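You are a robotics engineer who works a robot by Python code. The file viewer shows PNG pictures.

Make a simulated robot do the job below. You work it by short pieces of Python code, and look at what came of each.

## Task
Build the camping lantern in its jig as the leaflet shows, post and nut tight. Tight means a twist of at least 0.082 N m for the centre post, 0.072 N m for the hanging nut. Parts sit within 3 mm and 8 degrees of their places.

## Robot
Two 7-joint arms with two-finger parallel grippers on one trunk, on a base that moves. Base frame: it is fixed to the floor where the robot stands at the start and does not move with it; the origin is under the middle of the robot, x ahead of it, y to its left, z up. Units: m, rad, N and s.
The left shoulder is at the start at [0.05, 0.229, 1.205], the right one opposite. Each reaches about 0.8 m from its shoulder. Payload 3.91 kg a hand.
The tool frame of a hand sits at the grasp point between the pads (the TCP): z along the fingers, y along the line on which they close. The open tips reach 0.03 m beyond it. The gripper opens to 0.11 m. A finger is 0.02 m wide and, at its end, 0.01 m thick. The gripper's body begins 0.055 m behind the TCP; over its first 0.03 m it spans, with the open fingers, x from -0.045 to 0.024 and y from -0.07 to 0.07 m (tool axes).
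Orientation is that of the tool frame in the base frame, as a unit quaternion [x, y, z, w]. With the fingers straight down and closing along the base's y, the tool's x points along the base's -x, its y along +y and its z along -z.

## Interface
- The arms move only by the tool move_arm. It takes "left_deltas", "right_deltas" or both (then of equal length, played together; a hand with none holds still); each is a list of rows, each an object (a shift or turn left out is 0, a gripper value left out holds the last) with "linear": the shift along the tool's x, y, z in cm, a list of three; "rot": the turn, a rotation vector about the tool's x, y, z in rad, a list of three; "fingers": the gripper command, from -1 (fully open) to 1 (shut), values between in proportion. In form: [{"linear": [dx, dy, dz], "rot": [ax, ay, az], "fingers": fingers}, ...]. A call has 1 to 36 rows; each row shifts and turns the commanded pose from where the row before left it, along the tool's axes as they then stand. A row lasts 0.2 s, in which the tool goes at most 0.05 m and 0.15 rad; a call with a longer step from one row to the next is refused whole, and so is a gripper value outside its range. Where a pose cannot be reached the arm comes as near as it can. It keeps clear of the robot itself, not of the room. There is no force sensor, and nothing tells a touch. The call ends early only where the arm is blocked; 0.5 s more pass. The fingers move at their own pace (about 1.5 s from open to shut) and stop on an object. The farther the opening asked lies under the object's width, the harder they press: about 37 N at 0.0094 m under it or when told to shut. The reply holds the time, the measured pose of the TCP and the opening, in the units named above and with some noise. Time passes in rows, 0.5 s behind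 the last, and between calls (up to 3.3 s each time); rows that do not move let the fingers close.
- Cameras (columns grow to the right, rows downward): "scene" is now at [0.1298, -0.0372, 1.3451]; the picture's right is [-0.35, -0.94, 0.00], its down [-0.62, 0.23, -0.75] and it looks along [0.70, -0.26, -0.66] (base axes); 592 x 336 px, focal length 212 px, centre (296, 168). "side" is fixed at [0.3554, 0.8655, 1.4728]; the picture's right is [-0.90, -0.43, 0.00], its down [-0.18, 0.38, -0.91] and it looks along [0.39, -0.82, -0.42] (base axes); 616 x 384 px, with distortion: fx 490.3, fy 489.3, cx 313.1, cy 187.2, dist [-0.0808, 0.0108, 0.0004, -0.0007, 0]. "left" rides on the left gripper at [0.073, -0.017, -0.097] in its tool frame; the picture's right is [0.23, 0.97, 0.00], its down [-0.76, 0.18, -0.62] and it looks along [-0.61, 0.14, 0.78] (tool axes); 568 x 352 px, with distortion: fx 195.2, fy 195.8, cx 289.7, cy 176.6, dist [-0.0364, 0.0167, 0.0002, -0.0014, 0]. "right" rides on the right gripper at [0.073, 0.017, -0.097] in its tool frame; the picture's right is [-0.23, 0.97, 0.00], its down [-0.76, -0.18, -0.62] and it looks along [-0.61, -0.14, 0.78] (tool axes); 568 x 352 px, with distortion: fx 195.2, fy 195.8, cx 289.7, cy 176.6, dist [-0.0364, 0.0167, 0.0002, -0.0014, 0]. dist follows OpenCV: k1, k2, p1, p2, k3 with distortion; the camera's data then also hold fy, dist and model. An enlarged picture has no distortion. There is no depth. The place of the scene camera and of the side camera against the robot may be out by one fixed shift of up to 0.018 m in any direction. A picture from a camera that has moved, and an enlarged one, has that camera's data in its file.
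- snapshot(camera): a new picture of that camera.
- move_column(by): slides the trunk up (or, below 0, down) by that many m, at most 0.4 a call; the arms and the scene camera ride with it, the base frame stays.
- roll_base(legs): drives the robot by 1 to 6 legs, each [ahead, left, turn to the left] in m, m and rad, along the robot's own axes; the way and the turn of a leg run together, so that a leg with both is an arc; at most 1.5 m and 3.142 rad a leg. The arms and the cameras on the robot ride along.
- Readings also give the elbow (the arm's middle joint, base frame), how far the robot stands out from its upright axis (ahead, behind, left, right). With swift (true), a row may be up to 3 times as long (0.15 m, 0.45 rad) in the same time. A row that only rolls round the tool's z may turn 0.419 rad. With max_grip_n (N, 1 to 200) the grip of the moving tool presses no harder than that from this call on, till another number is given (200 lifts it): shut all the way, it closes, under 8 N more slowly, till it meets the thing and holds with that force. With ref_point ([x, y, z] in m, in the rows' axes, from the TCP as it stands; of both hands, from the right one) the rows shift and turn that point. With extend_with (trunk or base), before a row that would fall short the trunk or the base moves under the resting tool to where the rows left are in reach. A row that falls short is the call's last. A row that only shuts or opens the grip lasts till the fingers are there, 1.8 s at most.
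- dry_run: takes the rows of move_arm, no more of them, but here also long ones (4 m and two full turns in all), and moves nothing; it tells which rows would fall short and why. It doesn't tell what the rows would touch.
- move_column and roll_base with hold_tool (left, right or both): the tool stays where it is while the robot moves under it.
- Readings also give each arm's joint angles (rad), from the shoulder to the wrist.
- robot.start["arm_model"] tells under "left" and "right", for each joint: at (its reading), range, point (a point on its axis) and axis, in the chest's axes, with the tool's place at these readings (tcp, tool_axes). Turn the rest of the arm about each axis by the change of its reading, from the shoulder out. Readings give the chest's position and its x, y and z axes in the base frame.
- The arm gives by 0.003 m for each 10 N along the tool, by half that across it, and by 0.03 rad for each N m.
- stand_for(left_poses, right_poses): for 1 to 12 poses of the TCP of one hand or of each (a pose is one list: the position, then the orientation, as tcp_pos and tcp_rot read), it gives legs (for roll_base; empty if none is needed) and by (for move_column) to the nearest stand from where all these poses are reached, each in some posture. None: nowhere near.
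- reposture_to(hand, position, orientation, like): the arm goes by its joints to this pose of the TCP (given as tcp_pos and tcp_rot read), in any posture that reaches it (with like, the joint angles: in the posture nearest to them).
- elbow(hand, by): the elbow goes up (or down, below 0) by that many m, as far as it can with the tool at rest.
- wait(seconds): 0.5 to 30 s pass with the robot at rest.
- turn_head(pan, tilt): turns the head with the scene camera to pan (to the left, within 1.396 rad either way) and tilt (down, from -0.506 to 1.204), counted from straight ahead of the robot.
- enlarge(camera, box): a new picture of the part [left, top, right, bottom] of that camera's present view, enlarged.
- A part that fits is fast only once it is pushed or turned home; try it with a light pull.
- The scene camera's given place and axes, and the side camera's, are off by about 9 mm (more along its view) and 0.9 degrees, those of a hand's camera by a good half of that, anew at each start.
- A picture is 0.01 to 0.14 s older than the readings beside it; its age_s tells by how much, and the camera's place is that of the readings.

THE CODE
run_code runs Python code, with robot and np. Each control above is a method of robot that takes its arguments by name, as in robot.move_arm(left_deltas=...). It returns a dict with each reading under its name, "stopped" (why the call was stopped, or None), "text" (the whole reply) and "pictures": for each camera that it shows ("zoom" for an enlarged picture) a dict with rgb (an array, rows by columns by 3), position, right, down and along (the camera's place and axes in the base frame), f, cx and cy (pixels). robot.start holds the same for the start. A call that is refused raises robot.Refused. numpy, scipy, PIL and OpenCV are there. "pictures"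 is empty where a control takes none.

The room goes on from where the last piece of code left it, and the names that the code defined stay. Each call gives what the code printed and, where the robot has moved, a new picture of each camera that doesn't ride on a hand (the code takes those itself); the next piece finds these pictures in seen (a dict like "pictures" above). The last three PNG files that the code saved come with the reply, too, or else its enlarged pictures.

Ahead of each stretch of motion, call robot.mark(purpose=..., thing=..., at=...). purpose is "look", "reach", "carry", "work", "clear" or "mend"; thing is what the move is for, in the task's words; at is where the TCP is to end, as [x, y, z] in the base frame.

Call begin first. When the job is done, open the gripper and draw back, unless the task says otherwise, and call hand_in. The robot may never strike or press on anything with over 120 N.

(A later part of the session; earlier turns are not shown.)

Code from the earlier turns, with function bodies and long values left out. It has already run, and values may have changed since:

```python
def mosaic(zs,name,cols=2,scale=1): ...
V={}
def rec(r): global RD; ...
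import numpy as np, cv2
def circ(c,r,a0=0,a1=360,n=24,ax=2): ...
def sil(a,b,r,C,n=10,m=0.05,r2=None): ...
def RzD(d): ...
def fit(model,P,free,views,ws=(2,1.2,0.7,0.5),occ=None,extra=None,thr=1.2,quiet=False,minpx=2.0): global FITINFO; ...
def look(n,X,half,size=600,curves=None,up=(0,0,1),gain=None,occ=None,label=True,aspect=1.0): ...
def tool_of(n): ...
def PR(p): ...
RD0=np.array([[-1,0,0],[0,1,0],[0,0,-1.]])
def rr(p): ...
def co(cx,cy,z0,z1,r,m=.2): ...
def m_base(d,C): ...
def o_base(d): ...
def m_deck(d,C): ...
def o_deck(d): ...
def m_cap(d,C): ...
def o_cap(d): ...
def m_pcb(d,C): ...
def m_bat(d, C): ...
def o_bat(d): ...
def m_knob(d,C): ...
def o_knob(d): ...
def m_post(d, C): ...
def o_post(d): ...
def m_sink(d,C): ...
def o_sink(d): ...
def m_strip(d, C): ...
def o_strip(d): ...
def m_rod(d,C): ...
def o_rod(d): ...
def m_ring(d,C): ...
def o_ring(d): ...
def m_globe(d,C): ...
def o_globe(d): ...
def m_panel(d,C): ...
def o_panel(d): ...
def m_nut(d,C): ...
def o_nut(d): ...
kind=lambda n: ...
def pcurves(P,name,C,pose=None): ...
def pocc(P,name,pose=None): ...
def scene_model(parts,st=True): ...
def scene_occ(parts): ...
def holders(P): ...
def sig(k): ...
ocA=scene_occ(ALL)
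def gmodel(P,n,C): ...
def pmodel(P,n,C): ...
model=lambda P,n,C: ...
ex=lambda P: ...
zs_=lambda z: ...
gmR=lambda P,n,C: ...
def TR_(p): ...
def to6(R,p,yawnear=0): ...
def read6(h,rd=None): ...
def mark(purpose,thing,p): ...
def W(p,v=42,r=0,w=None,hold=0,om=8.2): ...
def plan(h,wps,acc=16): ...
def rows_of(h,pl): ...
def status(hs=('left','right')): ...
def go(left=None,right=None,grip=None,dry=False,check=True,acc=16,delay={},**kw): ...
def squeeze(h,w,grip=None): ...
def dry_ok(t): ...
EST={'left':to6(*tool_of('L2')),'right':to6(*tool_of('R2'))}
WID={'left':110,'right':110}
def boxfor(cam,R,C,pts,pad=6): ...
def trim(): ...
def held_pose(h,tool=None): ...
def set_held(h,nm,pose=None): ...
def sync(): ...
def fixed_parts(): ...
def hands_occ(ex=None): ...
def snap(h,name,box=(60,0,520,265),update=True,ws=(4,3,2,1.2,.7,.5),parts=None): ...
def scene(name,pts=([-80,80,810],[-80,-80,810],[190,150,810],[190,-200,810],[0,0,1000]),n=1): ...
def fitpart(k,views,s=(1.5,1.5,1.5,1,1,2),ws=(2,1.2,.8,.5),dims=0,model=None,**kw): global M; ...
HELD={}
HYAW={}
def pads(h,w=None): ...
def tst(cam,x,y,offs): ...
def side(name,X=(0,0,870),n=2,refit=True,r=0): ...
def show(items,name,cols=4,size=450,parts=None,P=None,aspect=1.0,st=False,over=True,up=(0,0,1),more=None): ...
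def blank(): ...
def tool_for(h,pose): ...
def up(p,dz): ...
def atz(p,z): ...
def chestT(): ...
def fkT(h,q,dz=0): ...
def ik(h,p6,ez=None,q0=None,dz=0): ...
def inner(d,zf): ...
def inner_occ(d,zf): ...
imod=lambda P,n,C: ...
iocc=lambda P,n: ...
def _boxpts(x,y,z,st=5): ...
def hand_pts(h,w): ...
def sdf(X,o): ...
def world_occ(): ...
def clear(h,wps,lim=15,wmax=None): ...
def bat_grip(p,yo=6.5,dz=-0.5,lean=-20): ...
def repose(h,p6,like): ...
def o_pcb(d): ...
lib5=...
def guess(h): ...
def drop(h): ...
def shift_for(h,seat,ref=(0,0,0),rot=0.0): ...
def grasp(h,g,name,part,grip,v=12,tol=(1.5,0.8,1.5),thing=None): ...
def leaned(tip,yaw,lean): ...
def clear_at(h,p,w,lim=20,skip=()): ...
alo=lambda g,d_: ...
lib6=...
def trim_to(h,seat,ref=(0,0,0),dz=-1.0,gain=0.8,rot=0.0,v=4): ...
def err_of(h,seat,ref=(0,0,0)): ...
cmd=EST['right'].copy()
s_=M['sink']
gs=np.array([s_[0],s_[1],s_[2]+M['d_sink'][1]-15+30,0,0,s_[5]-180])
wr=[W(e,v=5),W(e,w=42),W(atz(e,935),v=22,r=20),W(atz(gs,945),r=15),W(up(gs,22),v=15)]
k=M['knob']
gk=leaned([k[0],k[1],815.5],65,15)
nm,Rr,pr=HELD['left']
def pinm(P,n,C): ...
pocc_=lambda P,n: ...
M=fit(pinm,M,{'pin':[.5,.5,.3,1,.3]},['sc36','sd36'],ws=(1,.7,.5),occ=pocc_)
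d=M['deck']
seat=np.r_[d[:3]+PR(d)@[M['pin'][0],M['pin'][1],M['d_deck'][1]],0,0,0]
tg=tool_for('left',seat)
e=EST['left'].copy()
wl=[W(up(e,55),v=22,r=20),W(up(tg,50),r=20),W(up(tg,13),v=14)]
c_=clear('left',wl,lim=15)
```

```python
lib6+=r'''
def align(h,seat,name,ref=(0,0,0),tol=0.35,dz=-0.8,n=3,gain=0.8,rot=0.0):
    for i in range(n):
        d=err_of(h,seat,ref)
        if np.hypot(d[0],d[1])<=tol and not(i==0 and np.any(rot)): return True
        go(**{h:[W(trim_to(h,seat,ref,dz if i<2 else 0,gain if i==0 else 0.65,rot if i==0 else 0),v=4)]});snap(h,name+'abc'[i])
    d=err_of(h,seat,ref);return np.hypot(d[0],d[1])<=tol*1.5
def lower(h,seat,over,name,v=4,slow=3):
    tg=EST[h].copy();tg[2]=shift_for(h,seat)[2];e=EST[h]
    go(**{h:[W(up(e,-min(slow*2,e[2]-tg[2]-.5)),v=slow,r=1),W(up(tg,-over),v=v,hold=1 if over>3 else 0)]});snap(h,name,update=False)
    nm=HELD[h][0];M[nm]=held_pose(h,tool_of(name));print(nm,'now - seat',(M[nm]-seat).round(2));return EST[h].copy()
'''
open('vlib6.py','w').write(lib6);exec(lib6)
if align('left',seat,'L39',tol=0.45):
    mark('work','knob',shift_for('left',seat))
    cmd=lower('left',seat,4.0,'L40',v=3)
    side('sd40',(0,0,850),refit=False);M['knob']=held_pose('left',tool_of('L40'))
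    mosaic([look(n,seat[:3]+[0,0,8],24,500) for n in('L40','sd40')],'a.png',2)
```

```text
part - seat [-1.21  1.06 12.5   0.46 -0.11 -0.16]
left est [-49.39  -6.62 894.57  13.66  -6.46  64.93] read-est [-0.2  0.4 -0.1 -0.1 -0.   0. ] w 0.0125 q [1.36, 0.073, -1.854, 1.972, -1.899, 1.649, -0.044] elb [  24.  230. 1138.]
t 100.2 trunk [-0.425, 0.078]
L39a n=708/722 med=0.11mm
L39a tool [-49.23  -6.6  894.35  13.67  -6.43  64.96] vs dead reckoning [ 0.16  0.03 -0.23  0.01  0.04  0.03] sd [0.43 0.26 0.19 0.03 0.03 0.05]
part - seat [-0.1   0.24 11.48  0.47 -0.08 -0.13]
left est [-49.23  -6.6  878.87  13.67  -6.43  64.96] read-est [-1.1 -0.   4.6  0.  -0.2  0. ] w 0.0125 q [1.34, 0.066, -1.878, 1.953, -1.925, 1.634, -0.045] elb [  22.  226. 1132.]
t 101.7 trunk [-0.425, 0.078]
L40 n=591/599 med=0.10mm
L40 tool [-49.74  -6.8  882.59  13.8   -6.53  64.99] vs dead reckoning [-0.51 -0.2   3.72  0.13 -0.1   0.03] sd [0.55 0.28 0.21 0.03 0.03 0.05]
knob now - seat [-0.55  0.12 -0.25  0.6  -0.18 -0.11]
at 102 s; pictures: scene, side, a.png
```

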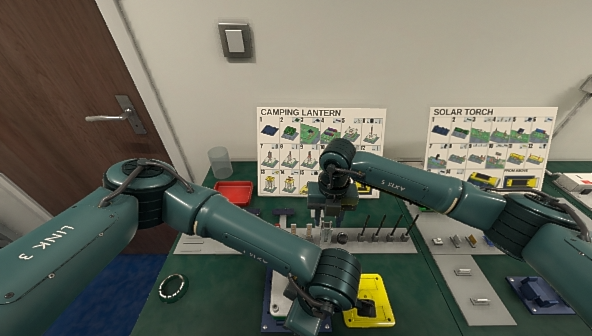

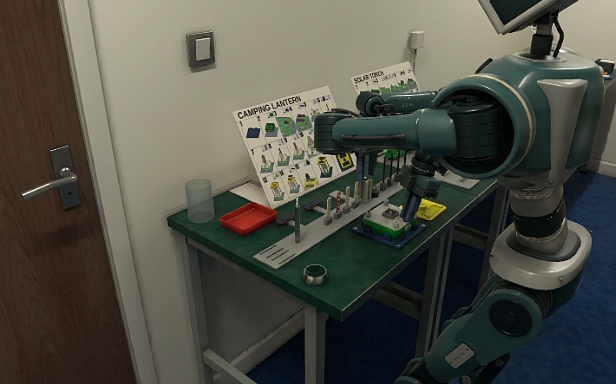

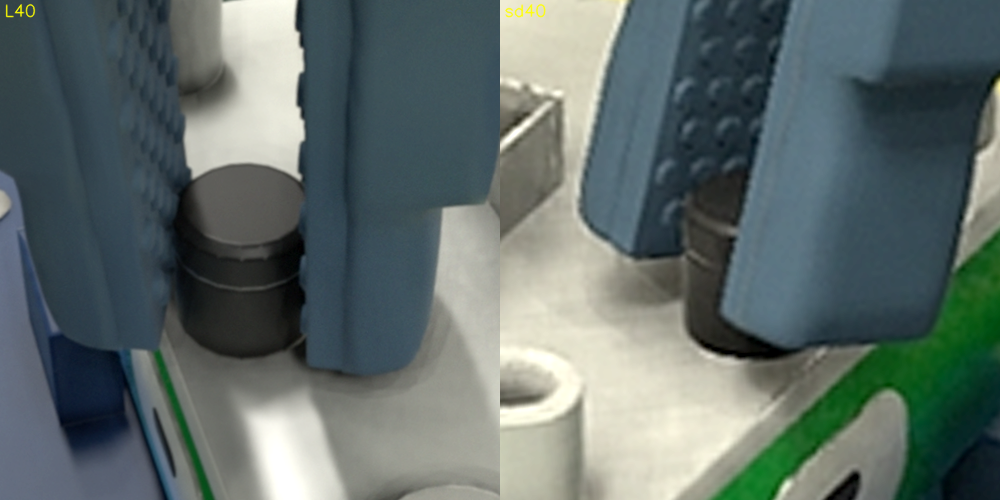

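```python
HELD.pop('left');M['knob']=seat.copy()
e=atz(cmd,882.6);p=M['post'];gp=np.array([p[0],p[1],914,0,0,180+p[5]])
mark('clear','knob',up(e,60))
wl=[W(e,v=5),W(e,w=20),W(up(e,45),v=22,r=20),W([60,150,985,0,0,135],r=50,w=26),W(atz(gp,985),r=12),W(up(gp,35),v=16)]
c_=clear('left',wl,lim=20);go(left=wl)
mark('reach','centre post',gp)
snap('left','L41');side('sd41',(140,215,880));fitpart('post',['L41','sd41'],s=(1,1,0,0,0,2),ws=(1.2,.8,.5))
scene('sc41');side('sd41b',(0,0,850));fitpart('deck',['sc41','sd41b'],s=(.5,.5,.5,0,0,.5),ws=(1,.7,.5));fitpart('knob',['sc41','sd41b'],s=(.5,.5,1,1,1,0),ws=(1.5,1,.7,.5))
show([('L41','post',70),('sd41b','knob',30),('sc41','deck',70)],'a.png',3,520)
```

```text
left 22 rows; clearances (mm,row): {'base': (7.3, 1), 'deck': (2.7, 2), 'bat2': (10.6, 2), 'knob': (-0.2, 1), 'inner': (18.9, 1), 'post': (8.7, 22)}
left est [140.07 215.06 949.     0.     0.   179.62] read-est [-1.1 -0.3 -0.2 -0.1 -0.  -0. ] w 0.0256 q [1.349, 0.831, -1.513, 1.738, -1.735, 1.489, 0.908] elb [ -59.  438. 1165.]
t 106.7 trunk [-0.425, 0.078]
L41 n=966/1021 med=0.16mm
L41 tool [140.03 214.64 949.32  -0.15  -0.07 179.64] vs dead reckoning [-0.03 -0.41  0.32 -0.15 -0.07  0.03] sd [0.16 0.31 0.14 0.05 0.03 0.05]
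sd41 n=433/438 med=0.12mm
sd41 [ 0.03 -0.03 -0.02  0.13 -0.05 -0.02]
L41 n=115/130 med=0.05mm  sd41 n=108/108 med=0.11mm
post [140.03 215.06 810.17   0.     0.    -0.02] change [-0.03  0.01  0.    0.    0.    0.36] sd [0.06 0.03 0.52]
sc41 n=928/1199 med=0.26mm
sc41 {'cam_sc41': array([-0.7294,  4.5597,  0.746 ,  0.146 , -0.1471,  0.4279])}
sd41b n=875/882 med=0.14mm
sd41b [-0.02  0.   -0.1   0.14 -0.18 -0.14]
sc41 n=172/231 med=0.28mm  sd41b n=227/227 med=0.11mm
deck [ -0.2    0.1  839.66   0.     0.    -0.03] change [-0.15 -0.08 -0.    0.    0.   -0.11] sd [0.06 0.05 0.06 0.05]
sc41 n=34/39 med=0.18mm  sd41b n=39/39 med=0.07mm
knob [-46.22   0.15 848.81  -0.25  -0.21   0.  ] change [-0.19  0.07  0.15 -0.25 -0.21  0.  ] sd [0.15 0.13 0.15 0.68 0.68]
at 107 s; pictures: scene, side, a.png
```

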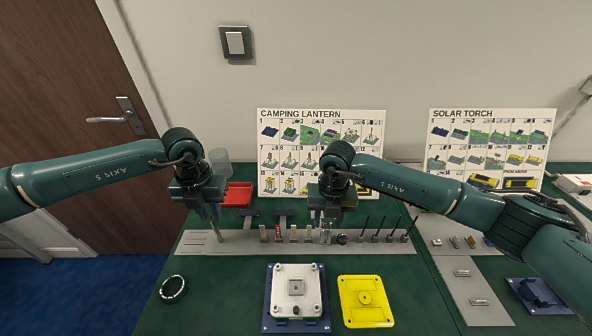

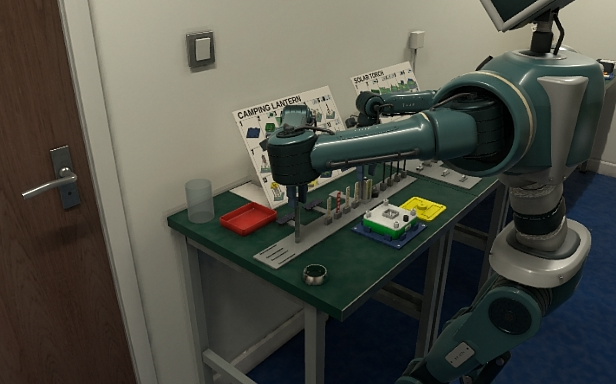

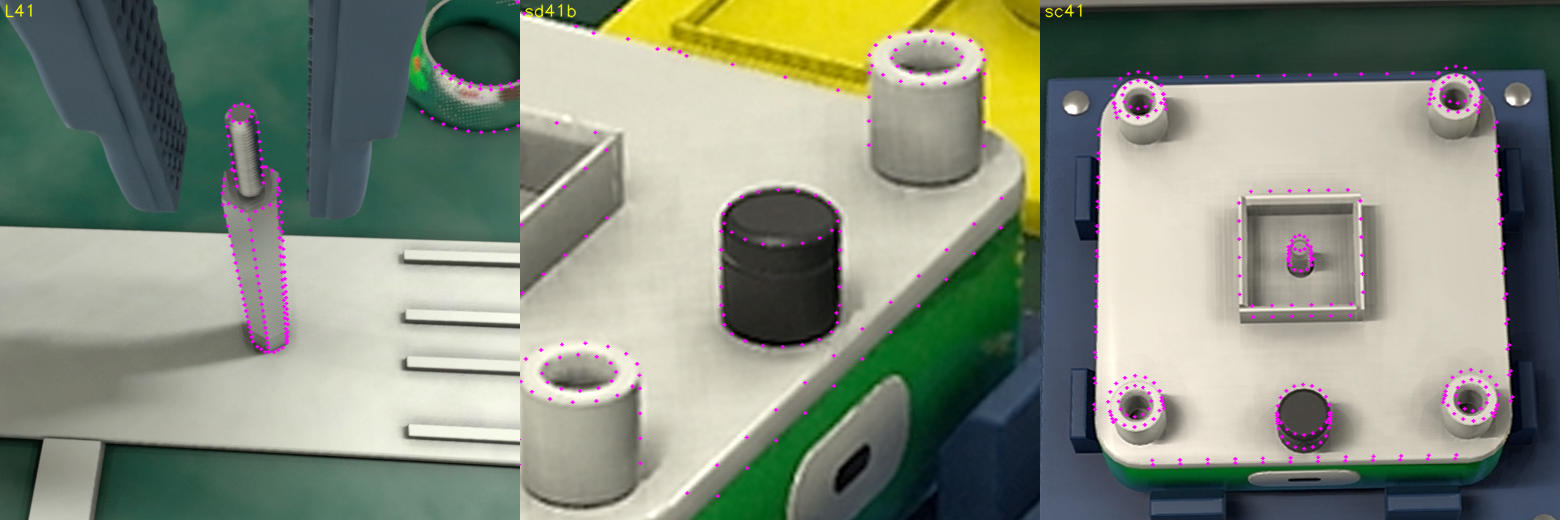

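```python
lib5=lib5.replace("occ=hands_occ(),piv=np.array([0,0,830.]));sync()","occ=hands_occ());sync()").replace("{'cam_'+name:[1.5,1.5,1.5,1,1,1]},[name],ws=(2,1.2,.7)","{'cam_'+name:[4,4,4,1,1,2]},[name],ws=(6,5,4,3,2,1.2,.7)");open('vlib5.py','w').write(lib5);exec(lib5)
V['sc41'].pop('piv');V['sc41']['R']=V['sc36']['R'];V['sc41']['C']=V['sc36']['C']
fit(scene_model(fixed_parts()),M,{'cam_sc41':[4,4,4,1,1,2]},['sc41'],ws=(6,5,4,3,2,1.2,.7),occ=ocA(M));print(FITINFO['cam'])
fitpart('deck',['sc41','sd41b'],s=(.5,.5,.5,0,0,.5),ws=(1,.7,.5));M['knob'][3:5]=0
M['stud']=np.array([M['deck'][0],M['deck'][1],860.9])
studm=lambda P,n,C:sil([*P['stud'][:2],849],P['stud']-[0,0,2],2.95,C,8)+[circ(P['stud'],2.2,n=12)]
M=fit(studm,M,{'stud':.5},['sc41','sd41b'],ws=(.8,.6,.4),occ=pocc(M,'deck')+[co(*M['stud'][:2],848,859.5,2.9,.3)]);print(M['stud'],FITINFO['sd'])
p=M['post'];gp=np.array([p[0],p[1],914,0,0,180+p[5]])
grasp('left',gp,'L42','post',15,v=14,tol=(0.4,0.6,2))
mosaic([look(n,M['stud']-[0,0,5],14,400,lambda C:studm(M,n,C),up=u) for n,u in(('sc41',(1,0,0)),('sd41b',(0,0,1)))],'a.png',2)
```

```text
sc41 n=1185/1203 med=0.12mm
{'cam_sc41': array([ 1.4493,  0.9963,  0.8793,  0.5675, -1.0411,  5.4041])}
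sc41 n=230/231 med=0.13mm  sd41b n=227/227 med=0.10mm
deck [ -0.26   0.09 839.67   0.     0.    -0.05] change [-0.06 -0.02  0.01  0.    0.   -0.02] sd [0.04 0.04 0.06 0.04]
sc41 n=28/28 med=0.12mm  sd41b n=27/28 med=0.17mm
[  0.1573   0.2304 860.9027] {'stud': array([0.1309, 0.101 , 0.2569])}
left est [140.03 215.06 914.     0.     0.   179.98] read-est [-1.   1.6 -0.1  0.2 -0.1 -0.1] w 0.0256 q [1.29, 0.813, -1.539, 1.702, -1.789, 1.429, 0.904] elb [ -58.  435. 1154.]
t 107.9 trunk [-0.429, 0.074]
L42 n=756/805 med=0.13mm
L42 tool [140.3  215.32 914.52   0.22   0.   179.93] vs dead reckoning [ 0.27  0.25  0.52  0.22  0.   -0.04] sd [0.15 0.35 0.15 0.04 0.03 0.05]
tip error in tool axes [ 0.26 -0.34 -0.52]
left width 0.0112 t 109.0
in hand post origin in tool [ -0.26   0.65 104.34] tilt of its axis in tool (deg) [-0.   -0.22] yaw-rel -179.96
at 109 s; pictures: scene, side, a.png
```

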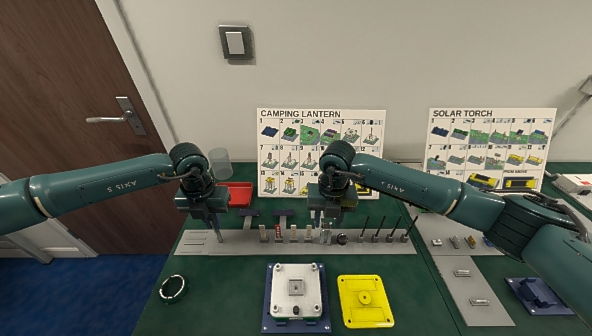

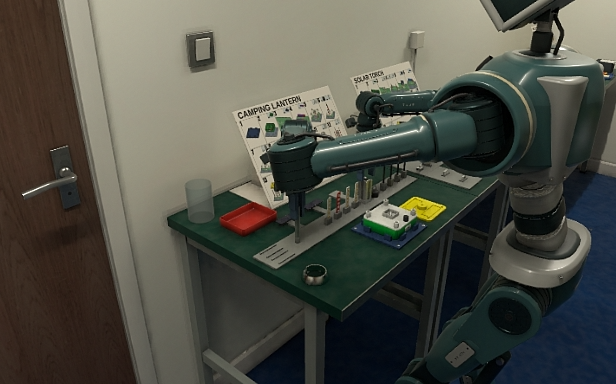

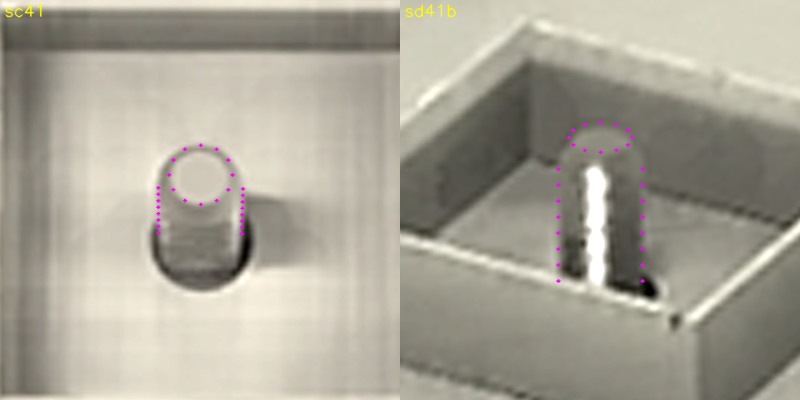

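```python
HELD['left']=('post',RD0.T@RzD(180),np.array([-0.26,0.1,104.34]));HYAW['left']=-180.;sync();print(M['post'])
M['base'][:2]=[0.05,0.25]
seat=np.array([0.1,0.25,848.67,0,0,70]);tg=tool_for('left',seat);print(tg,ik('left',up(tg,15),1150,q0=[1.3,.3,-1.5,1.9,-1.8,1.6,2.7]))
mark('carry','centre post',up(tg,12))
e=EST['left'].copy();wl=[W(atz(e,990),v=24,r=30),W(up(tg,42),r=18),W(up(tg,16),v=12)]
c_=clear('left',wl,lim=15);go(left=wl)
snap('left','L43');side('sd43',(0,0,890));fitpart('post',['L43','sd43'],s=(.6,.6,.6,.5,.5,1),ws=(1.2,.8,.5));set_held('left','post');err_of('left',seat)
show([('L43','post',60),('sd43','post',70)],'a.png',2,600)
```

```text
[140.0334 215.6195 810.1763   0.2205   0.0021  -0.0662]
[  0.095    0.5285 953.01     0.       0.     250.    ] (array([ 1.35,  0.31, -1.55,  2.  , -1.78,  1.61,  2.91]), array([  16.,  301., 1150.]), 0.0)
left 15 rows; clearances (mm,row): {'held-tray': (10.2, 1), 'held-base': (6.1, 15), 'held-deck': (10.5, 15)}
left est [  0.09   0.53 969.01   0.     0.   250.  ] read-est [-0.7  0.9 -0.5  0.2 -0.2 -0.3] w 0.0112 q [1.326, 0.312, -1.52, 2.009, -1.792, 1.648, 2.904] elb [  12.  303. 1140.]
t 112.4 trunk [-0.429, 0.074]
L43 n=955/996 med=0.10mm
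L43 tool [ -0.46   1.21 968.35   0.13  -0.08 249.74] vs dead reckoning [-0.55  0.68 -0.66  0.13 -0.08 -0.26] sd [0.39 0.29 0.16 0.04 0.04 0.05]
sd43 n=859/875 med=0.12mm
sd43 [-0.13 -0.09 -0.09 -0.22  0.22 -0.04]
L43 n=81/85 med=0.04mm  sd43 n=64/67 med=0.12mm
post [ -0.44   0.89 864.48  -0.01  -0.07  69.74] change [-0.14 -0.29  0.47 -0.14  0.01 -0.  ] sd [0.06 0.12 0.2  0.1  0.05 0.46]
in hand post origin in tool [ -0.58   0.07 103.87] tilt of its axis in tool (deg) [ 0.14 -0.04] yaw-rel -180.00
part - seat [-0.54  0.64 15.81 -0.01 -0.07 -0.26]
at 112 s; pictures: scene, side, a.png
```

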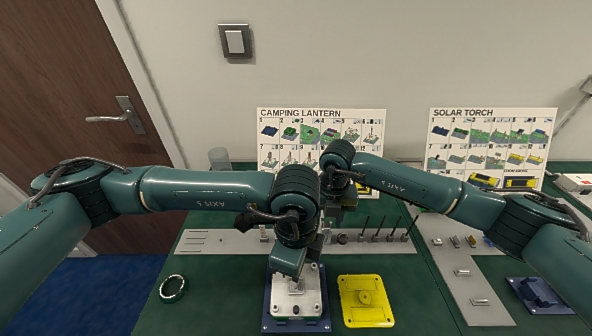

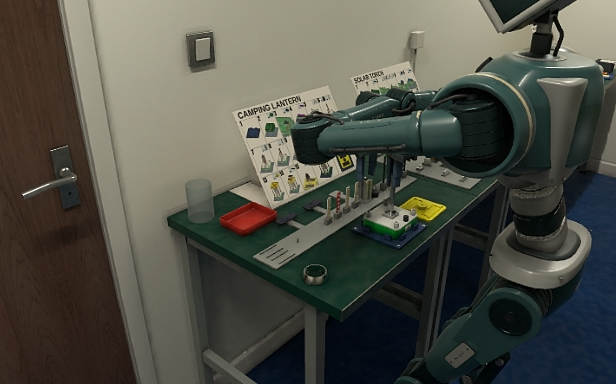

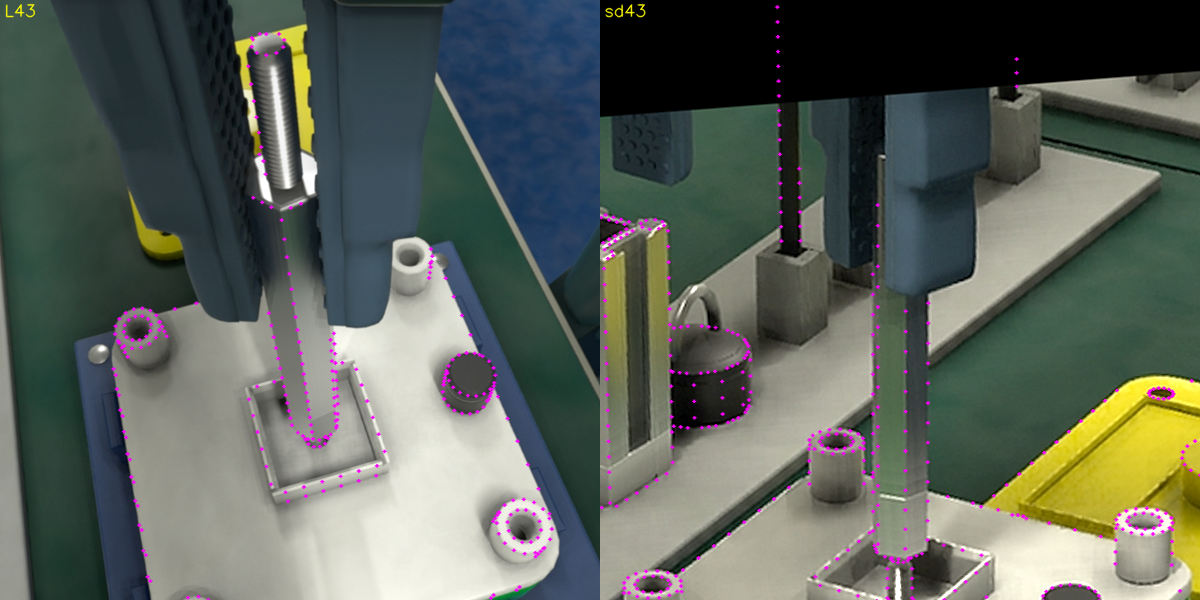

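```python
snap('right','R43');s_=M['sink'];gs=np.array([s_[0],s_[1],s_[2]+M['d_sink'][1]-15+30,0,0,s_[5]-180])
mark('reach','heat sink',gs)
grasp('right',gs,'R44','sink',25,v=10)
HELD['right'][2][1]=0.0
wait_=np.array([40,-215,1075,0,0,-180.]);mark('carry','heat sink',wait_)
e=EST['right'].copy();wr=[W(up(e,130),v=30,r=45),W(wait_)]
c_=clear('right',wr,lim=20)
if min(v[0] for v in c_.values())>3: go(right=wr)
snap('right','R45');side('sd45',(40,-215,1020),refit=False);fitpart('sink',['R45','sd45'],s=(.6,.6,.6,.5,.5,1),ws=(1.2,.8,.5));set_held('right','sink')
show([('R45','sink',45),('sd45','sink',60)],'a.png',2,500)
```

```text
R43 n=815/862 med=0.13mm
R43 tool [ 139.78  -83.47  919.31   -0.06   -0.02 -184.06] vs dead reckoning [-0.24  0.3   0.28  0.03 -0.07  0.03] sd [0.16 0.31 0.13 0.02 0.03 0.05]
  NOTE differs from the readings by [ 0.44 -0.48 -2.03  0.15  0.01 -0.07]
right est [ 139.64  -83.27  897.44    0.      0.   -183.98] read-est [-1.3  0.5 -0.7 -0.1  0.1 -0. ] w 0.0419 q [1.119, 0.41, -1.346, 1.553, -1.984, 1.599, 1.155] elb [ -18. -338. 1086.]
t 113.3 trunk [-0.429, 0.074]
R44 n=625/654 med=0.12mm
R44 tool [ 139.9   -83.87  897.05   -0.07    0.04 -184.04] vs dead reckoning [ 0.25 -0.59 -0.39 -0.07  0.04 -0.06] sd [0.19 0.37 0.15 0.02 0.03 0.05]
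tip error in tool axes [0.28 0.6  0.39]
right width 0.028 t 114.4
in hand sink origin in tool [-0.24 -0.69 86.88] tilt of its axis in tool (deg) [-0.04  0.07] yaw-rel 180.06
right 11 rows; clearances (mm,row): {'strip4': (16.8, 2), 'held-table': (15.0, 1), 'held-tray': (9.4, 1)}
right est [  40. -215. 1075.    0.    0. -180.] read-est [ 0.6  1.6  0.8 -0.2  0.1  0. ] w 0.028 q [1.463, 0.956, -1.258, 2.145, -1.501, 1.798, 1.178] elb [ -89. -475. 1201.]
t 117.1 trunk [-0.429, 0.074]
R45 n=964/1044 med=0.17mm
R45 tool [  41.62 -214.28 1075.09   -0.03    0.11 -179.94] vs dead reckoning [ 1.62  0.72  0.09 -0.03  0.11  0.06] sd [0.4  0.56 0.18 0.13 0.09 0.13]
R45 n=101/112 med=0.08mm  sd45 n=5/47 med=0.27mm
sink [  41.17 -214.26  987.92   -0.08   -0.02   -0.04] change [-0.04  0.06 -0.3  -0.13 -0.09 -0.16] sd [0.21 0.08 0.24 0.08 0.18 0.23]
in hand sink origin in tool [-0.28 -0.06 87.18] tilt of its axis in tool (deg) [-0.13 -0.06] yaw-rel 179.90
at 117 s; pictures: scene, side, a.png
```

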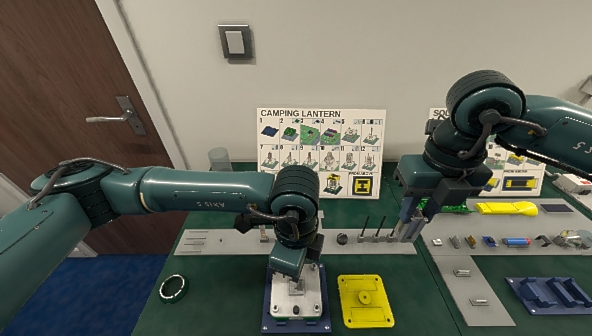

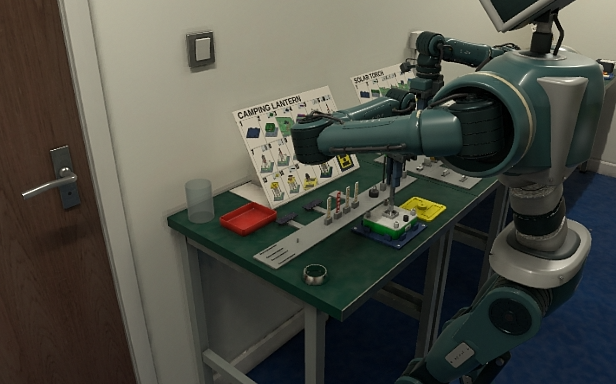

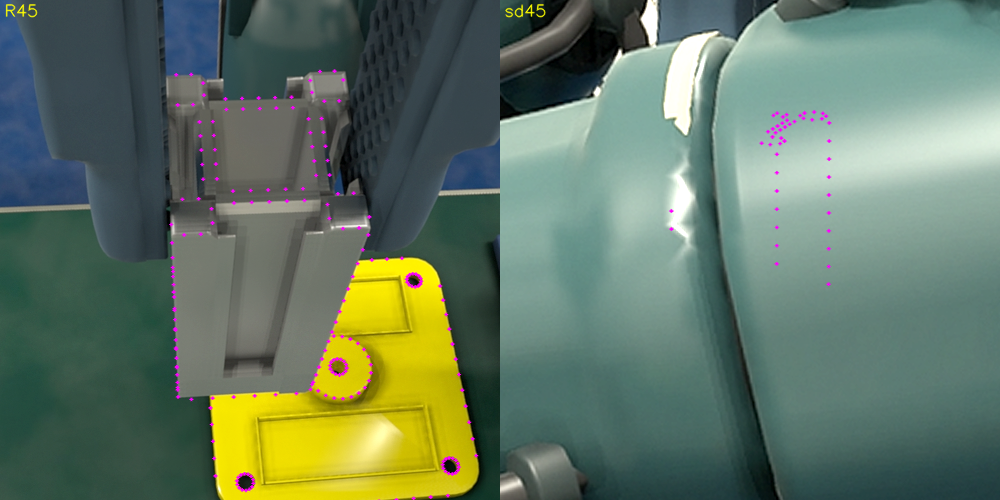

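```python
mark('carry','centre post',up(tool_for('left',seat),9))
snap('left','L46')
if align('left',seat,'L47',tol=0.3,dz=-0.8):
    s2=up(seat,8.2);cmd=lower('left',s2,0,'L48',v=2,slow=2)
    side('sd48',(0,0,870));M['post']=held_pose('left',tool_of('L48'));fitpart('post',['L48','sd48'],s=(.6,.6,1,.5,.5,1),ws=(1.2,.8,.5))
    show([('L48','post',60),('sd48',(0,0,865),25)],'a.png',2,500)
```

```text
L46 n=866/917 med=0.10mm
L46 tool [ -0.09   1.41 968.36   0.08  -0.05 250.23] vs dead reckoning [ 0.37  0.2   0.01 -0.06  0.03  0.49] sd [0.36 0.28 0.15 0.04 0.04 0.05]
part - seat [-0.22  0.74 15.82 -0.06 -0.04  0.23]
left est [  0.08   0.82 967.56   0.08  -0.05 250.23] read-est [-1.6 -0.9  0.7  0.  -0.  -0. ] w 0.0112 q [1.323, 0.311, -1.522, 2.005, -1.796, 1.646, 2.909] elb [  15.  300. 1141.]
t 117.4 trunk [-0.429, 0.074]
L47a n=879/922 med=0.10mm
L47a tool [ -0.14   0.24 968.26   0.09  -0.07 250.19] vs dead reckoning [-0.23 -0.59  0.7   0.01 -0.01 -0.04] sd [0.36 0.28 0.15 0.04 0.04 0.05]
part - seat [-0.25 -0.42 15.73 -0.05 -0.06  0.19]
left est [  0.02   0.51 967.46   0.09  -0.07 250.19] read-est [-0.7 -0.1 -1.3 -0.  -0.   0. ] w 0.0112 q [1.321, 0.311, -1.524, 2.004, -1.799, 1.644, 2.909] elb [  12.  300. 1141.]
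t 117.8 trunk [-0.429, 0.074]
L47b n=867/909 med=0.10mm
L47b tool [ -0.17   0.23 966.97   0.09  -0.05 250.21] vs dead reckoning [-0.19 -0.28 -0.5   0.01  0.02  0.02] sd [0.37 0.29 0.15 0.04 0.04 0.05]
part - seat [-0.31 -0.42 14.43 -0.05 -0.04  0.21]
left est [  0.03   0.5  966.97   0.09  -0.05 250.21] read-est [-0.6 -0.1 -0.8 -0.  -0.   0. ] w 0.0112 q [1.321, 0.311, -1.524, 2.004, -1.799, 1.644, 2.909] elb [  12.  300. 1141.]
t 118.1 trunk [-0.429, 0.074]
L47c n=867/909 med=0.10mm
L47c tool [ -0.14   0.2  966.96   0.09  -0.06 250.21] vs dead reckoning [-0.17 -0.3  -0.01 -0.   -0.01  0.  ] sd [0.36 0.28 0.15 0.04 0.04 0.05]
part - seat [-0.26 -0.46 14.42 -0.05 -0.04  0.21]
at 118 s; pictures: scene, side, 2423_zoom.png, 2424_zoom.png, 2425_zoom.png
```

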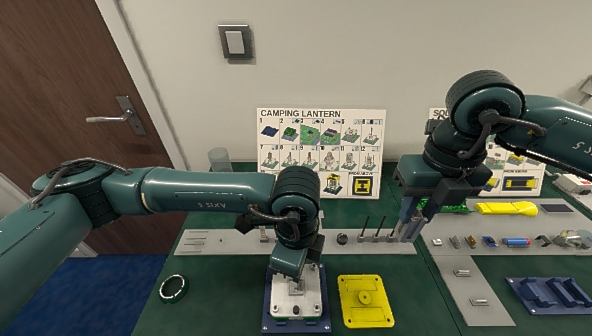

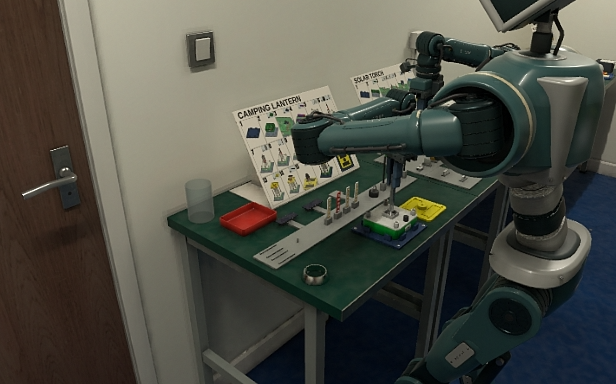

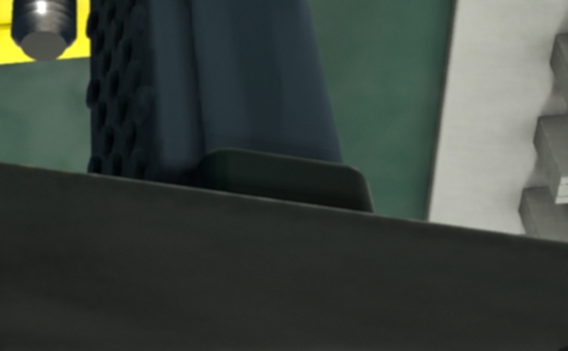

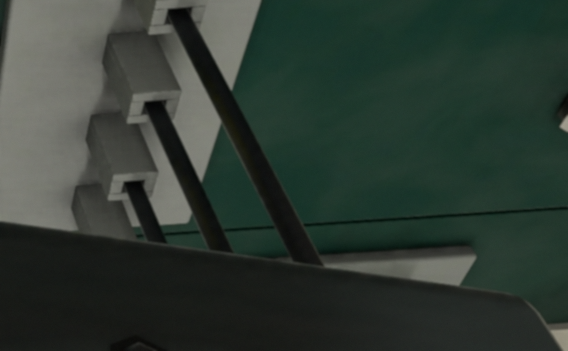

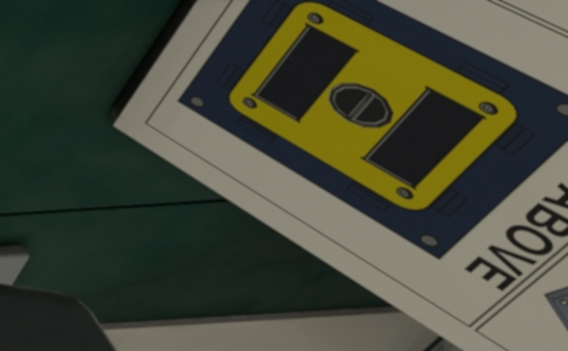

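```python
s2=up(seat,8.2);cmd=lower('left',s2,0,'L48',v=2,slow=2)
side('sd48',(0,0,870));M['post']=held_pose('left',tool_of('L48'));fitpart('post',['L48','sd48'],s=(.6,.6,1,.5,.5,1),ws=(1.2,.8,.5))
show([('L48','post',60),('sd48',(0,0,865),25)],'a.png',2,500)
```

```text
left est [ -0.14   0.2  960.74   0.09  -0.06 250.21] read-est [-1.   0.4  0.6 -0.  -0.   0. ] w 0.0112 q [1.312, 0.311, -1.534, 2.0, -1.813, 1.635, 2.906] elb [  14.  303. 1137.]
t 119.2 trunk [-0.429, 0.074]
L48 n=858/900 med=0.10mm
L48 tool [  0.03   0.21 960.95   0.06  -0.07 250.2 ] vs dead reckoning [ 0.17  0.01  0.22 -0.03 -0.02 -0.01] sd [0.36 0.28 0.15 0.04 0.04 0.05]
post now - seat [-0.06 -0.49  0.22 -0.08 -0.06  0.2 ]
sd48 n=812/831 med=0.12mm
sd48 [-0.11 -0.15  0.04 -0.22  0.23 -0.02]
L48 n=82/85 med=0.03mm  sd48 n=62/67 med=0.12mm
post [ -0.02  -0.31 857.11  -0.1   -0.03  70.13] change [-0.05 -0.06  0.02 -0.03  0.03 -0.07] sd [0.06 0.11 0.2  0.1  0.05 0.47]
at 119 s; pictures: scene, side, a.png
```

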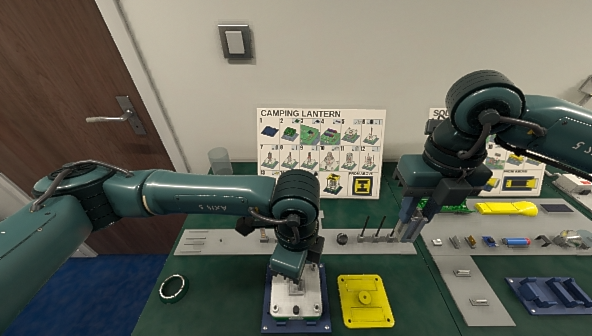

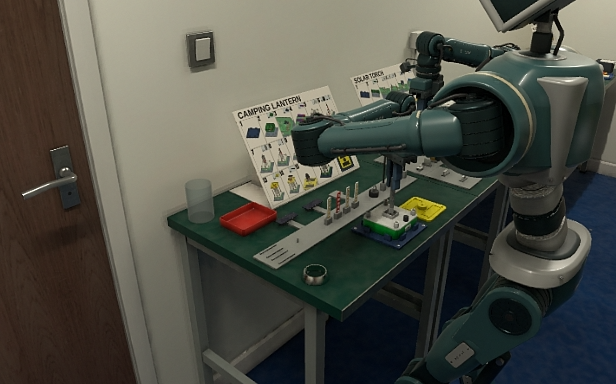

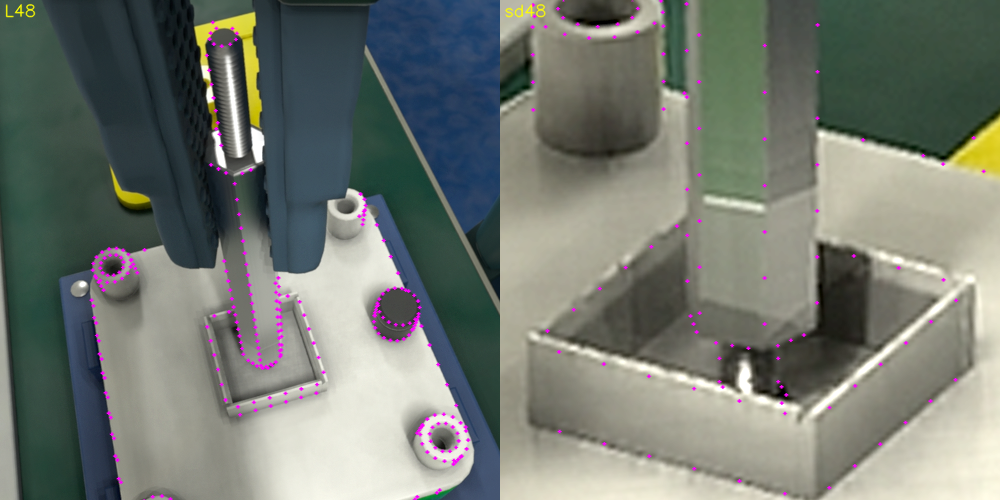

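```python
for i in range(2):
    go(left=[W(up(EST['left'],-3.5),v=2)]);t=snap('left','L49'+'ab'[i],update=False)
    print('post bottom above deck',t[2]-103.87-848.67,'deflection',t[2]-EST['left'][2])
    if t[2]-EST['left'][2]>0.9: break
cmd=EST['left'].copy();blank()
```

```text
left est [ -0.14   0.2  957.24   0.09  -0.06 250.21] read-est [ 1.1  0.6 -1.4 -0.  -0.   0. ] w 0.0112 q [1.306, 0.312, -1.541, 1.995, -1.822, 1.628, 2.904] elb [   9.  297. 1134.]
t 119.9 trunk [-0.429, 0.074]
L49a n=840/882 med=0.11mm
L49a tool [  0.25   0.27 956.89   0.07  -0.07 250.22] vs dead reckoning [ 0.38  0.08 -0.35 -0.02 -0.01  0.  ] sd [0.37 0.29 0.16 0.04 0.04 0.05]
post bottom above deck 4.351877339891871 deflection -0.34680607124153084
left est [ -0.14   0.2  953.74   0.09  -0.06 250.21] read-est [-0.8 -0.2  1.1 -0.  -0.   0. ] w 0.0112 q [1.302, 0.312, -1.543, 1.995, -1.827, 1.625, 2.901] elb [  13.  302. 1133.]
t 120.9 trunk [-0.429, 0.074]
L49b n=837/884 med=0.12mm
L49b tool [  0.21   0.61 954.99   0.03  -0.07 250.2 ] vs dead reckoning [ 0.34  0.42  1.26 -0.06 -0.02 -0.01] sd [0.38 0.3  0.16 0.04 0.04 0.05]
post bottom above deck 2.454061897759402 deflection 1.2553784866260003
at 121 s; pictures: scene, side, a.png
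```

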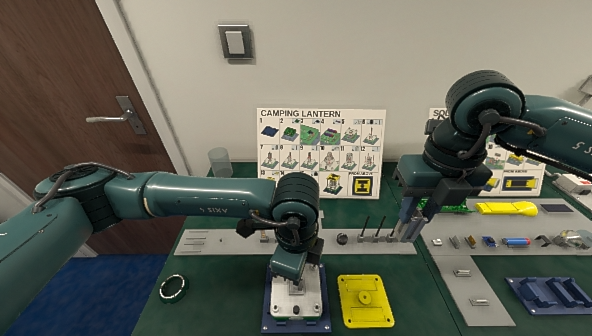

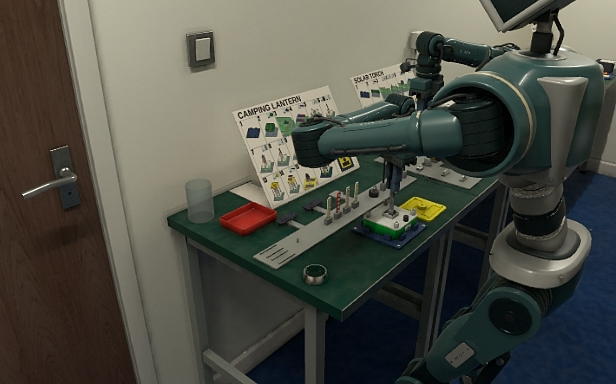

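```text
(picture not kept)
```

```python
mark('work','centre post',up(cmd,-1.2))
def roll(h,deg,om=20,w=None):
    t=EST[h].copy();t[5]+=deg;return go(**{h:[W(t,om=om,w=w)]},acc=45)
def post_state(name,fitit=True):
    t=snap('left',name,update=False);M['post']=held_pose('left',tool_of(name))
    v=fit(scene_model(['post'],False),M,{'post':[.5,.5,1,.3,.3,8]},[name],ws=(1.5,1,.7,.4),occ=ocA,quiet=True)['post'];Rt,pt=tool_of(name)
    print('post',v.round(2),'above deck %.2f'%(v[2]-848.67),'in hand',(Rt.T@(v[:3]-pt)).round(2),'yaw slip %.1f'%(v[5]-M['post'][5]),'wrist lag %.2f'%(t[5]-EST['left'][5]),'width',RD['left_width']);return v
roll('left',-160,om=16)
v=post_state('L50')
show([('L50','post',60)],'a.png',1,500)
```

```text
left est [ -0.14   0.2  953.74   0.09  -0.06  90.21] read-est [-1.  -0.4  0.6 -0.2 -0.  -0.5] w 0.0112 q [1.466, 0.304, -1.716, 1.991, -1.735, 1.452, 0.133] elb [  24.  297. 1183.]
t 123.7 trunk [-0.429, 0.074]
L50 n=859/891 med=0.11mm
L50 tool [  0.18  -0.07 954.63  -0.02   0.12  89.85] vs dead reckoning [ 0.32 -0.26  0.89 -0.11  0.18 -0.36] sd [0.42 0.31 0.18 0.04 0.04 0.05]
post [  0.1    0.48 850.61   0.08   0.   -90.11] above deck 1.94 in hand [ -0.58  -0.14 104.02] yaw slip 0.0 wrist lag -0.36 width 0.0112
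at 124 s; pictures: scene, side, a.png
```

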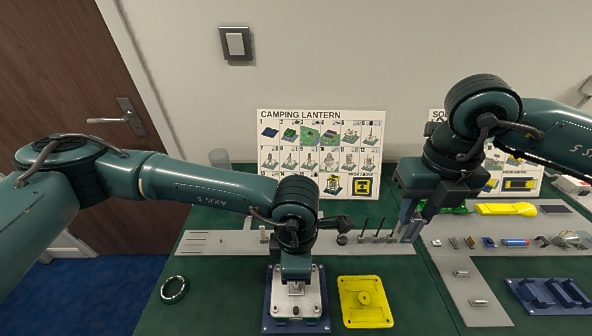

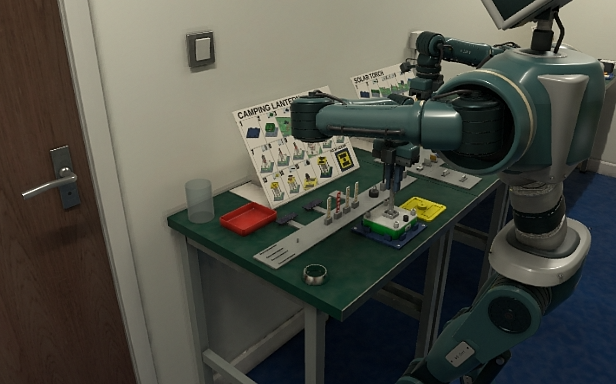

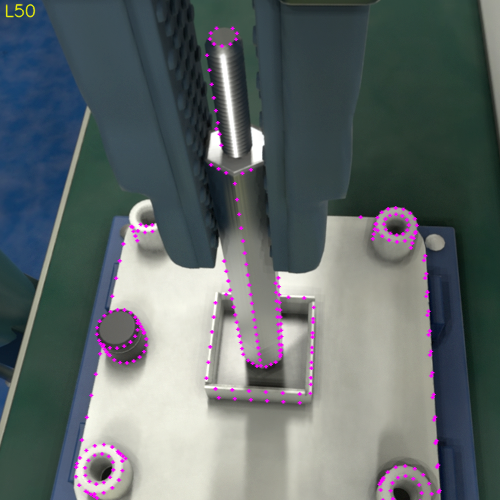

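```python
def regrip(h,back,w,grip):
    e=EST[h].copy();t=e.copy();t[5]+=back
    ok=go(**{h:[W(e,w=w),W(t,om=23)]},acc=45)
    return ok
def stroke(h,deg,dz,om=20):
    e=EST[h].copy();a=e+[0,0,dz,0,0,-7];t=a.copy();t[5]=e[5]+deg
    rows=rows_of(h,[(a,WID[h])]);EST[h]=a;pl=plan(h,[W(t,om=om)],45);rows+=rows_of(h,pl);EST[h]=e
    tx=robot.dry_run(**{h+'_deltas':rows})['text']
    if not dry_ok(tx): print(tx);return False
    r=rec(robot.move_arm(**{h+'_deltas':rows}));EST[h]=t;status([h]);return not r.get('stopped')
roll('left',-160,om=20)
v=post_state('L51');HELD.pop('left');M['post']=v.copy();M['post'][3:5]=0
regrip('left',300,20,15)
t=snap('left','L52',update=False);fitpart('post',['L52'],s=(.5,.5,.5,.3,.3,5),ws=(1.2,.8,.5))
p=M['post'];print('post at grip height minus tool',TR_(t).T@(p[:3]+PR(p)@[0,0,90]-t[:3]),'yaw rel',(p[5]-t[5])%60)
show([('L52','post',60)],'a.png',1,500)
```

```text
left est [ -0.14   0.2  953.74   0.09  -0.06 -69.79] read-est [-0.8  0.3  0.5  0.   0.  -0.6] w 0.0112 q [1.562, 0.288, -1.808, 1.991, -1.677, 1.356, -2.649] elb [  25.  294. 1208.]
t 126.1 trunk [-0.429, 0.074]
L51 n=936/961 med=0.12mm
L51 tool [ -0.1    0.59 954.07   0.1   -0.05 -70.34] vs dead reckoning [ 0.04  0.39  0.33  0.01  0.01 -0.55] sd [0.31 0.28 0.15 0.04 0.04 0.05]
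post [   0.23    0.07  850.22   -0.11   -0.09 -250.72] above deck 1.55 in hand [ -0.73  -0.01 103.85] yaw slip -0.4 wrist lag -0.55 width 0.0112
left est [ -0.14   0.2  953.74   0.09  -0.06 230.21] read-est [-0.7  0.8 -0.3 -0.  -0.  -0.2] w 0.0204 q [1.307, 0.314, -1.566, 1.993, -1.833, 1.604, 2.552] elb [  14.  299. 1137.]
t 130.1 trunk [-0.429, 0.074]
L52 n=992/1025 med=0.11mm
L52 tool [ -0.05   0.11 953.35   0.01  -0.13 229.98] vs dead reckoning [ 0.08 -0.09 -0.39 -0.08 -0.08 -0.23] sd [0.28 0.26 0.12 0.03 0.03 0.05]
L52 n=126/130 med=0.03mm
post [   0.13    0.06  850.29   -0.06    0.08 -250.41] change [-0.1  -0.    0.07 -0.06  0.08  0.31] sd [0.1  0.16 0.33 0.12 0.07 0.5 ]
post at grip height minus tool [ 0.2152  0.1939 13.0629] yaw rel 59.610004439337274
at 130 s; pictures: scene, side, a.png
```

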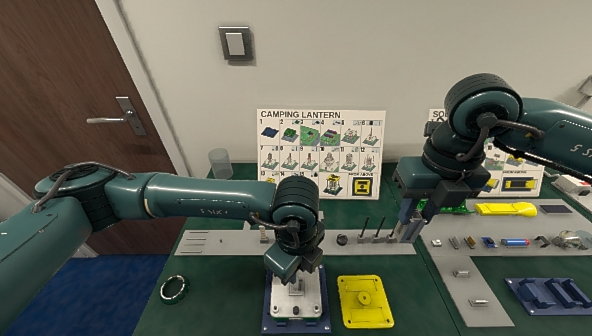

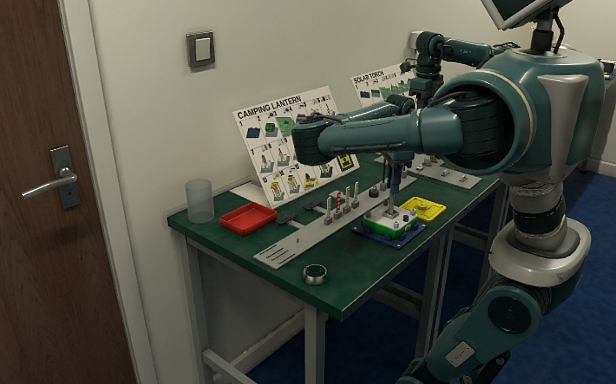

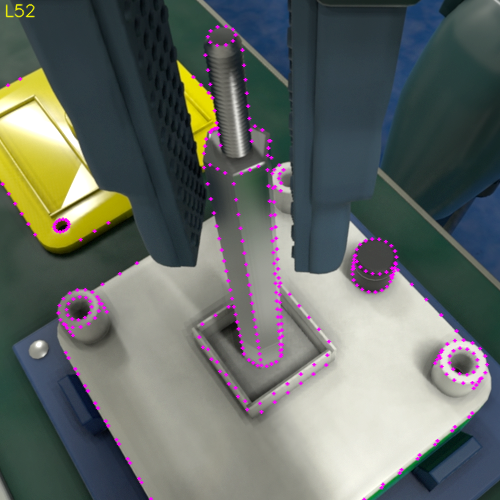

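```python
def hold_post(t):
    cm=EST['left'].copy();EST['left']=t.copy();M['post'][5]=t[5]-180+((M['post'][5]-t[5]+30)%60-30);set_held('left','post');EST['left']=cm
squeeze('left',0,grip=15);hold_post(t)
stroke('left',-300,-1.0)
v=post_state('L53');HELD.pop('left');M['post']=v.copy();M['post'][3:5]=0
if RD['left_width']<0.0116:
    regrip('left',300,20,15)
    t=snap('left','L54',update=False);fitpart('post',['L54'],s=(.5,.5,.5,.3,.3,5),ws=(1.2,.8,.5))
    p=M['post'];print('post at grip height minus tool',TR_(t).T@(p[:3]+PR(p)@[0,0,90]-t[:3]),'yaw rel',(p[5]-t[5])%60)
blank()
```

```text
left width 0.0116 t 131.1
in hand post origin in tool [ -0.09   0.   103.06] tilt of its axis in tool (deg) [0.19 0.12] yaw-rel -180.39
left est [ -0.14   0.2  952.74   0.09  -0.06 -69.79] read-est [ 0.3 -0.  -0.1  0.1  0.1 -0.6] w 0.0116 q [1.566, 0.283, -1.813, 1.99, -1.676, 1.351, -2.644] elb [  26.  293. 1209.]
t 134.9 trunk [-0.429, 0.074]
L53 n=936/955 med=0.12mm
L53 tool [  0.15  -0.12 952.37   0.17   0.05 -70.13] vs dead reckoning [ 0.29 -0.31 -0.37  0.08  0.11 -0.35] sd [0.32 0.28 0.15 0.04 0.04 0.05]
post [   0.22   -0.1   849.52   -0.19   -0.08 -250.83] above deck 0.85 in hand [ -0.34   0.05 102.85] yaw slip -0.3 wrist lag -0.35 width 0.0116
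at 135 s; pictures: scene, side, a.png
```

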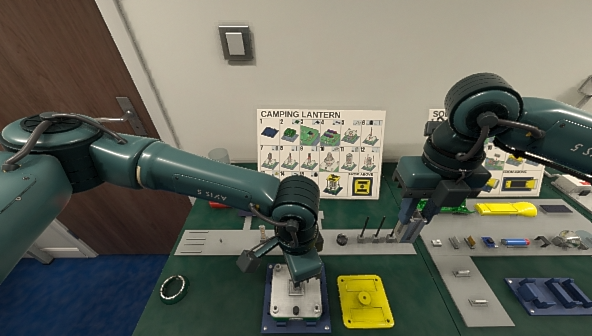

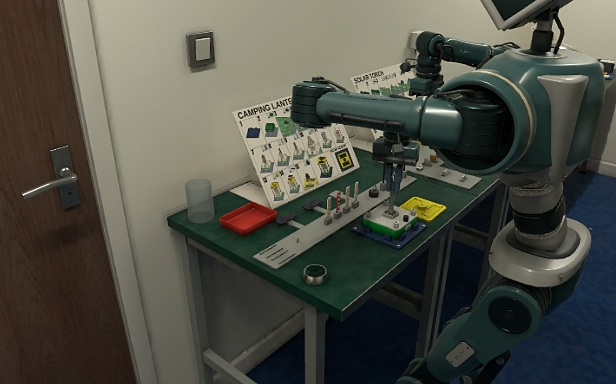

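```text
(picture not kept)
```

```python
regrip('left',300,20,15)
t=snap('left','L54',update=False);fitpart('post',['L54'],s=(.5,.5,.5,.3,.3,5),ws=(1.2,.8,.5))
p=M['post'];print('post at grip height minus tool',TR_(t).T@(p[:3]+PR(p)@[0,0,90]-t[:3]),'yaw rel',(p[5]-t[5])%60)
squeeze('left',0,grip=15);hold_post(t)
stroke('left',-210,-0.9,om=17)
v=post_state('L55')
show([('L55','post',60)],'a.png',1,500)
```

```text
left est [ -0.14   0.2  952.74   0.09  -0.06 230.21] read-est [-0.4  1.1  0.5 -0.1 -0.1  0. ] w 0.0207 q [1.318, 0.318, -1.574, 1.995, -1.827, 1.592, 2.557] elb [  12.  303. 1139.]
t 138.7 trunk [-0.429, 0.074]
L54 n=985/1019 med=0.12mm
L54 tool [  0.75   0.7  952.44  -0.12  -0.16 230.13] vs dead reckoning [ 0.88  0.5  -0.3  -0.21 -0.11 -0.08] sd [0.3  0.28 0.12 0.03 0.03 0.05]
L54 n=124/130 med=0.04mm
post [  -0.06   -0.16  849.53   -0.14    0.21 -250.63] change [-0.29 -0.06  0.01 -0.14  0.21  0.2 ] sd [0.11 0.17 0.33 0.12 0.07 0.51]
post at grip height minus tool [-0.8029 -0.0104 12.9082] yaw rel 59.233398024159726
left width 0.0114 t 139.6
in hand post origin in tool [ -1.2   -0.43 102.91] tilt of its axis in tool (deg) [0.25 0.27] yaw-rel -180.77
left est [ -0.14   0.2  951.84   0.09  -0.06  20.21] read-est [-2.2  1.1  0.4 -0.2  0.1 -0.5] w 0.0114 q [1.518, 0.293, -1.775, 1.99, -1.705, 1.393, -1.08] elb [  24.  295. 1196.]
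t 142.8 trunk [-0.429, 0.074]
L55 n=835/878 med=0.14mm
L55 tool [ -0.56   0.09 951.27   0.16  -0.09  19.7 ] vs dead reckoning [-0.42 -0.11 -0.57  0.07 -0.03 -0.51] sd [0.2  0.46 0.13 0.05 0.03 0.05]
post [   0.64    0.62  848.38    0.08   -0.24 -160.85] above deck -0.29 in hand [ -1.06  -0.13 102.9 ] yaw slip 0.2 wrist lag -0.51 width 0.0114
at 143 s; pictures: scene, side, a.png
```

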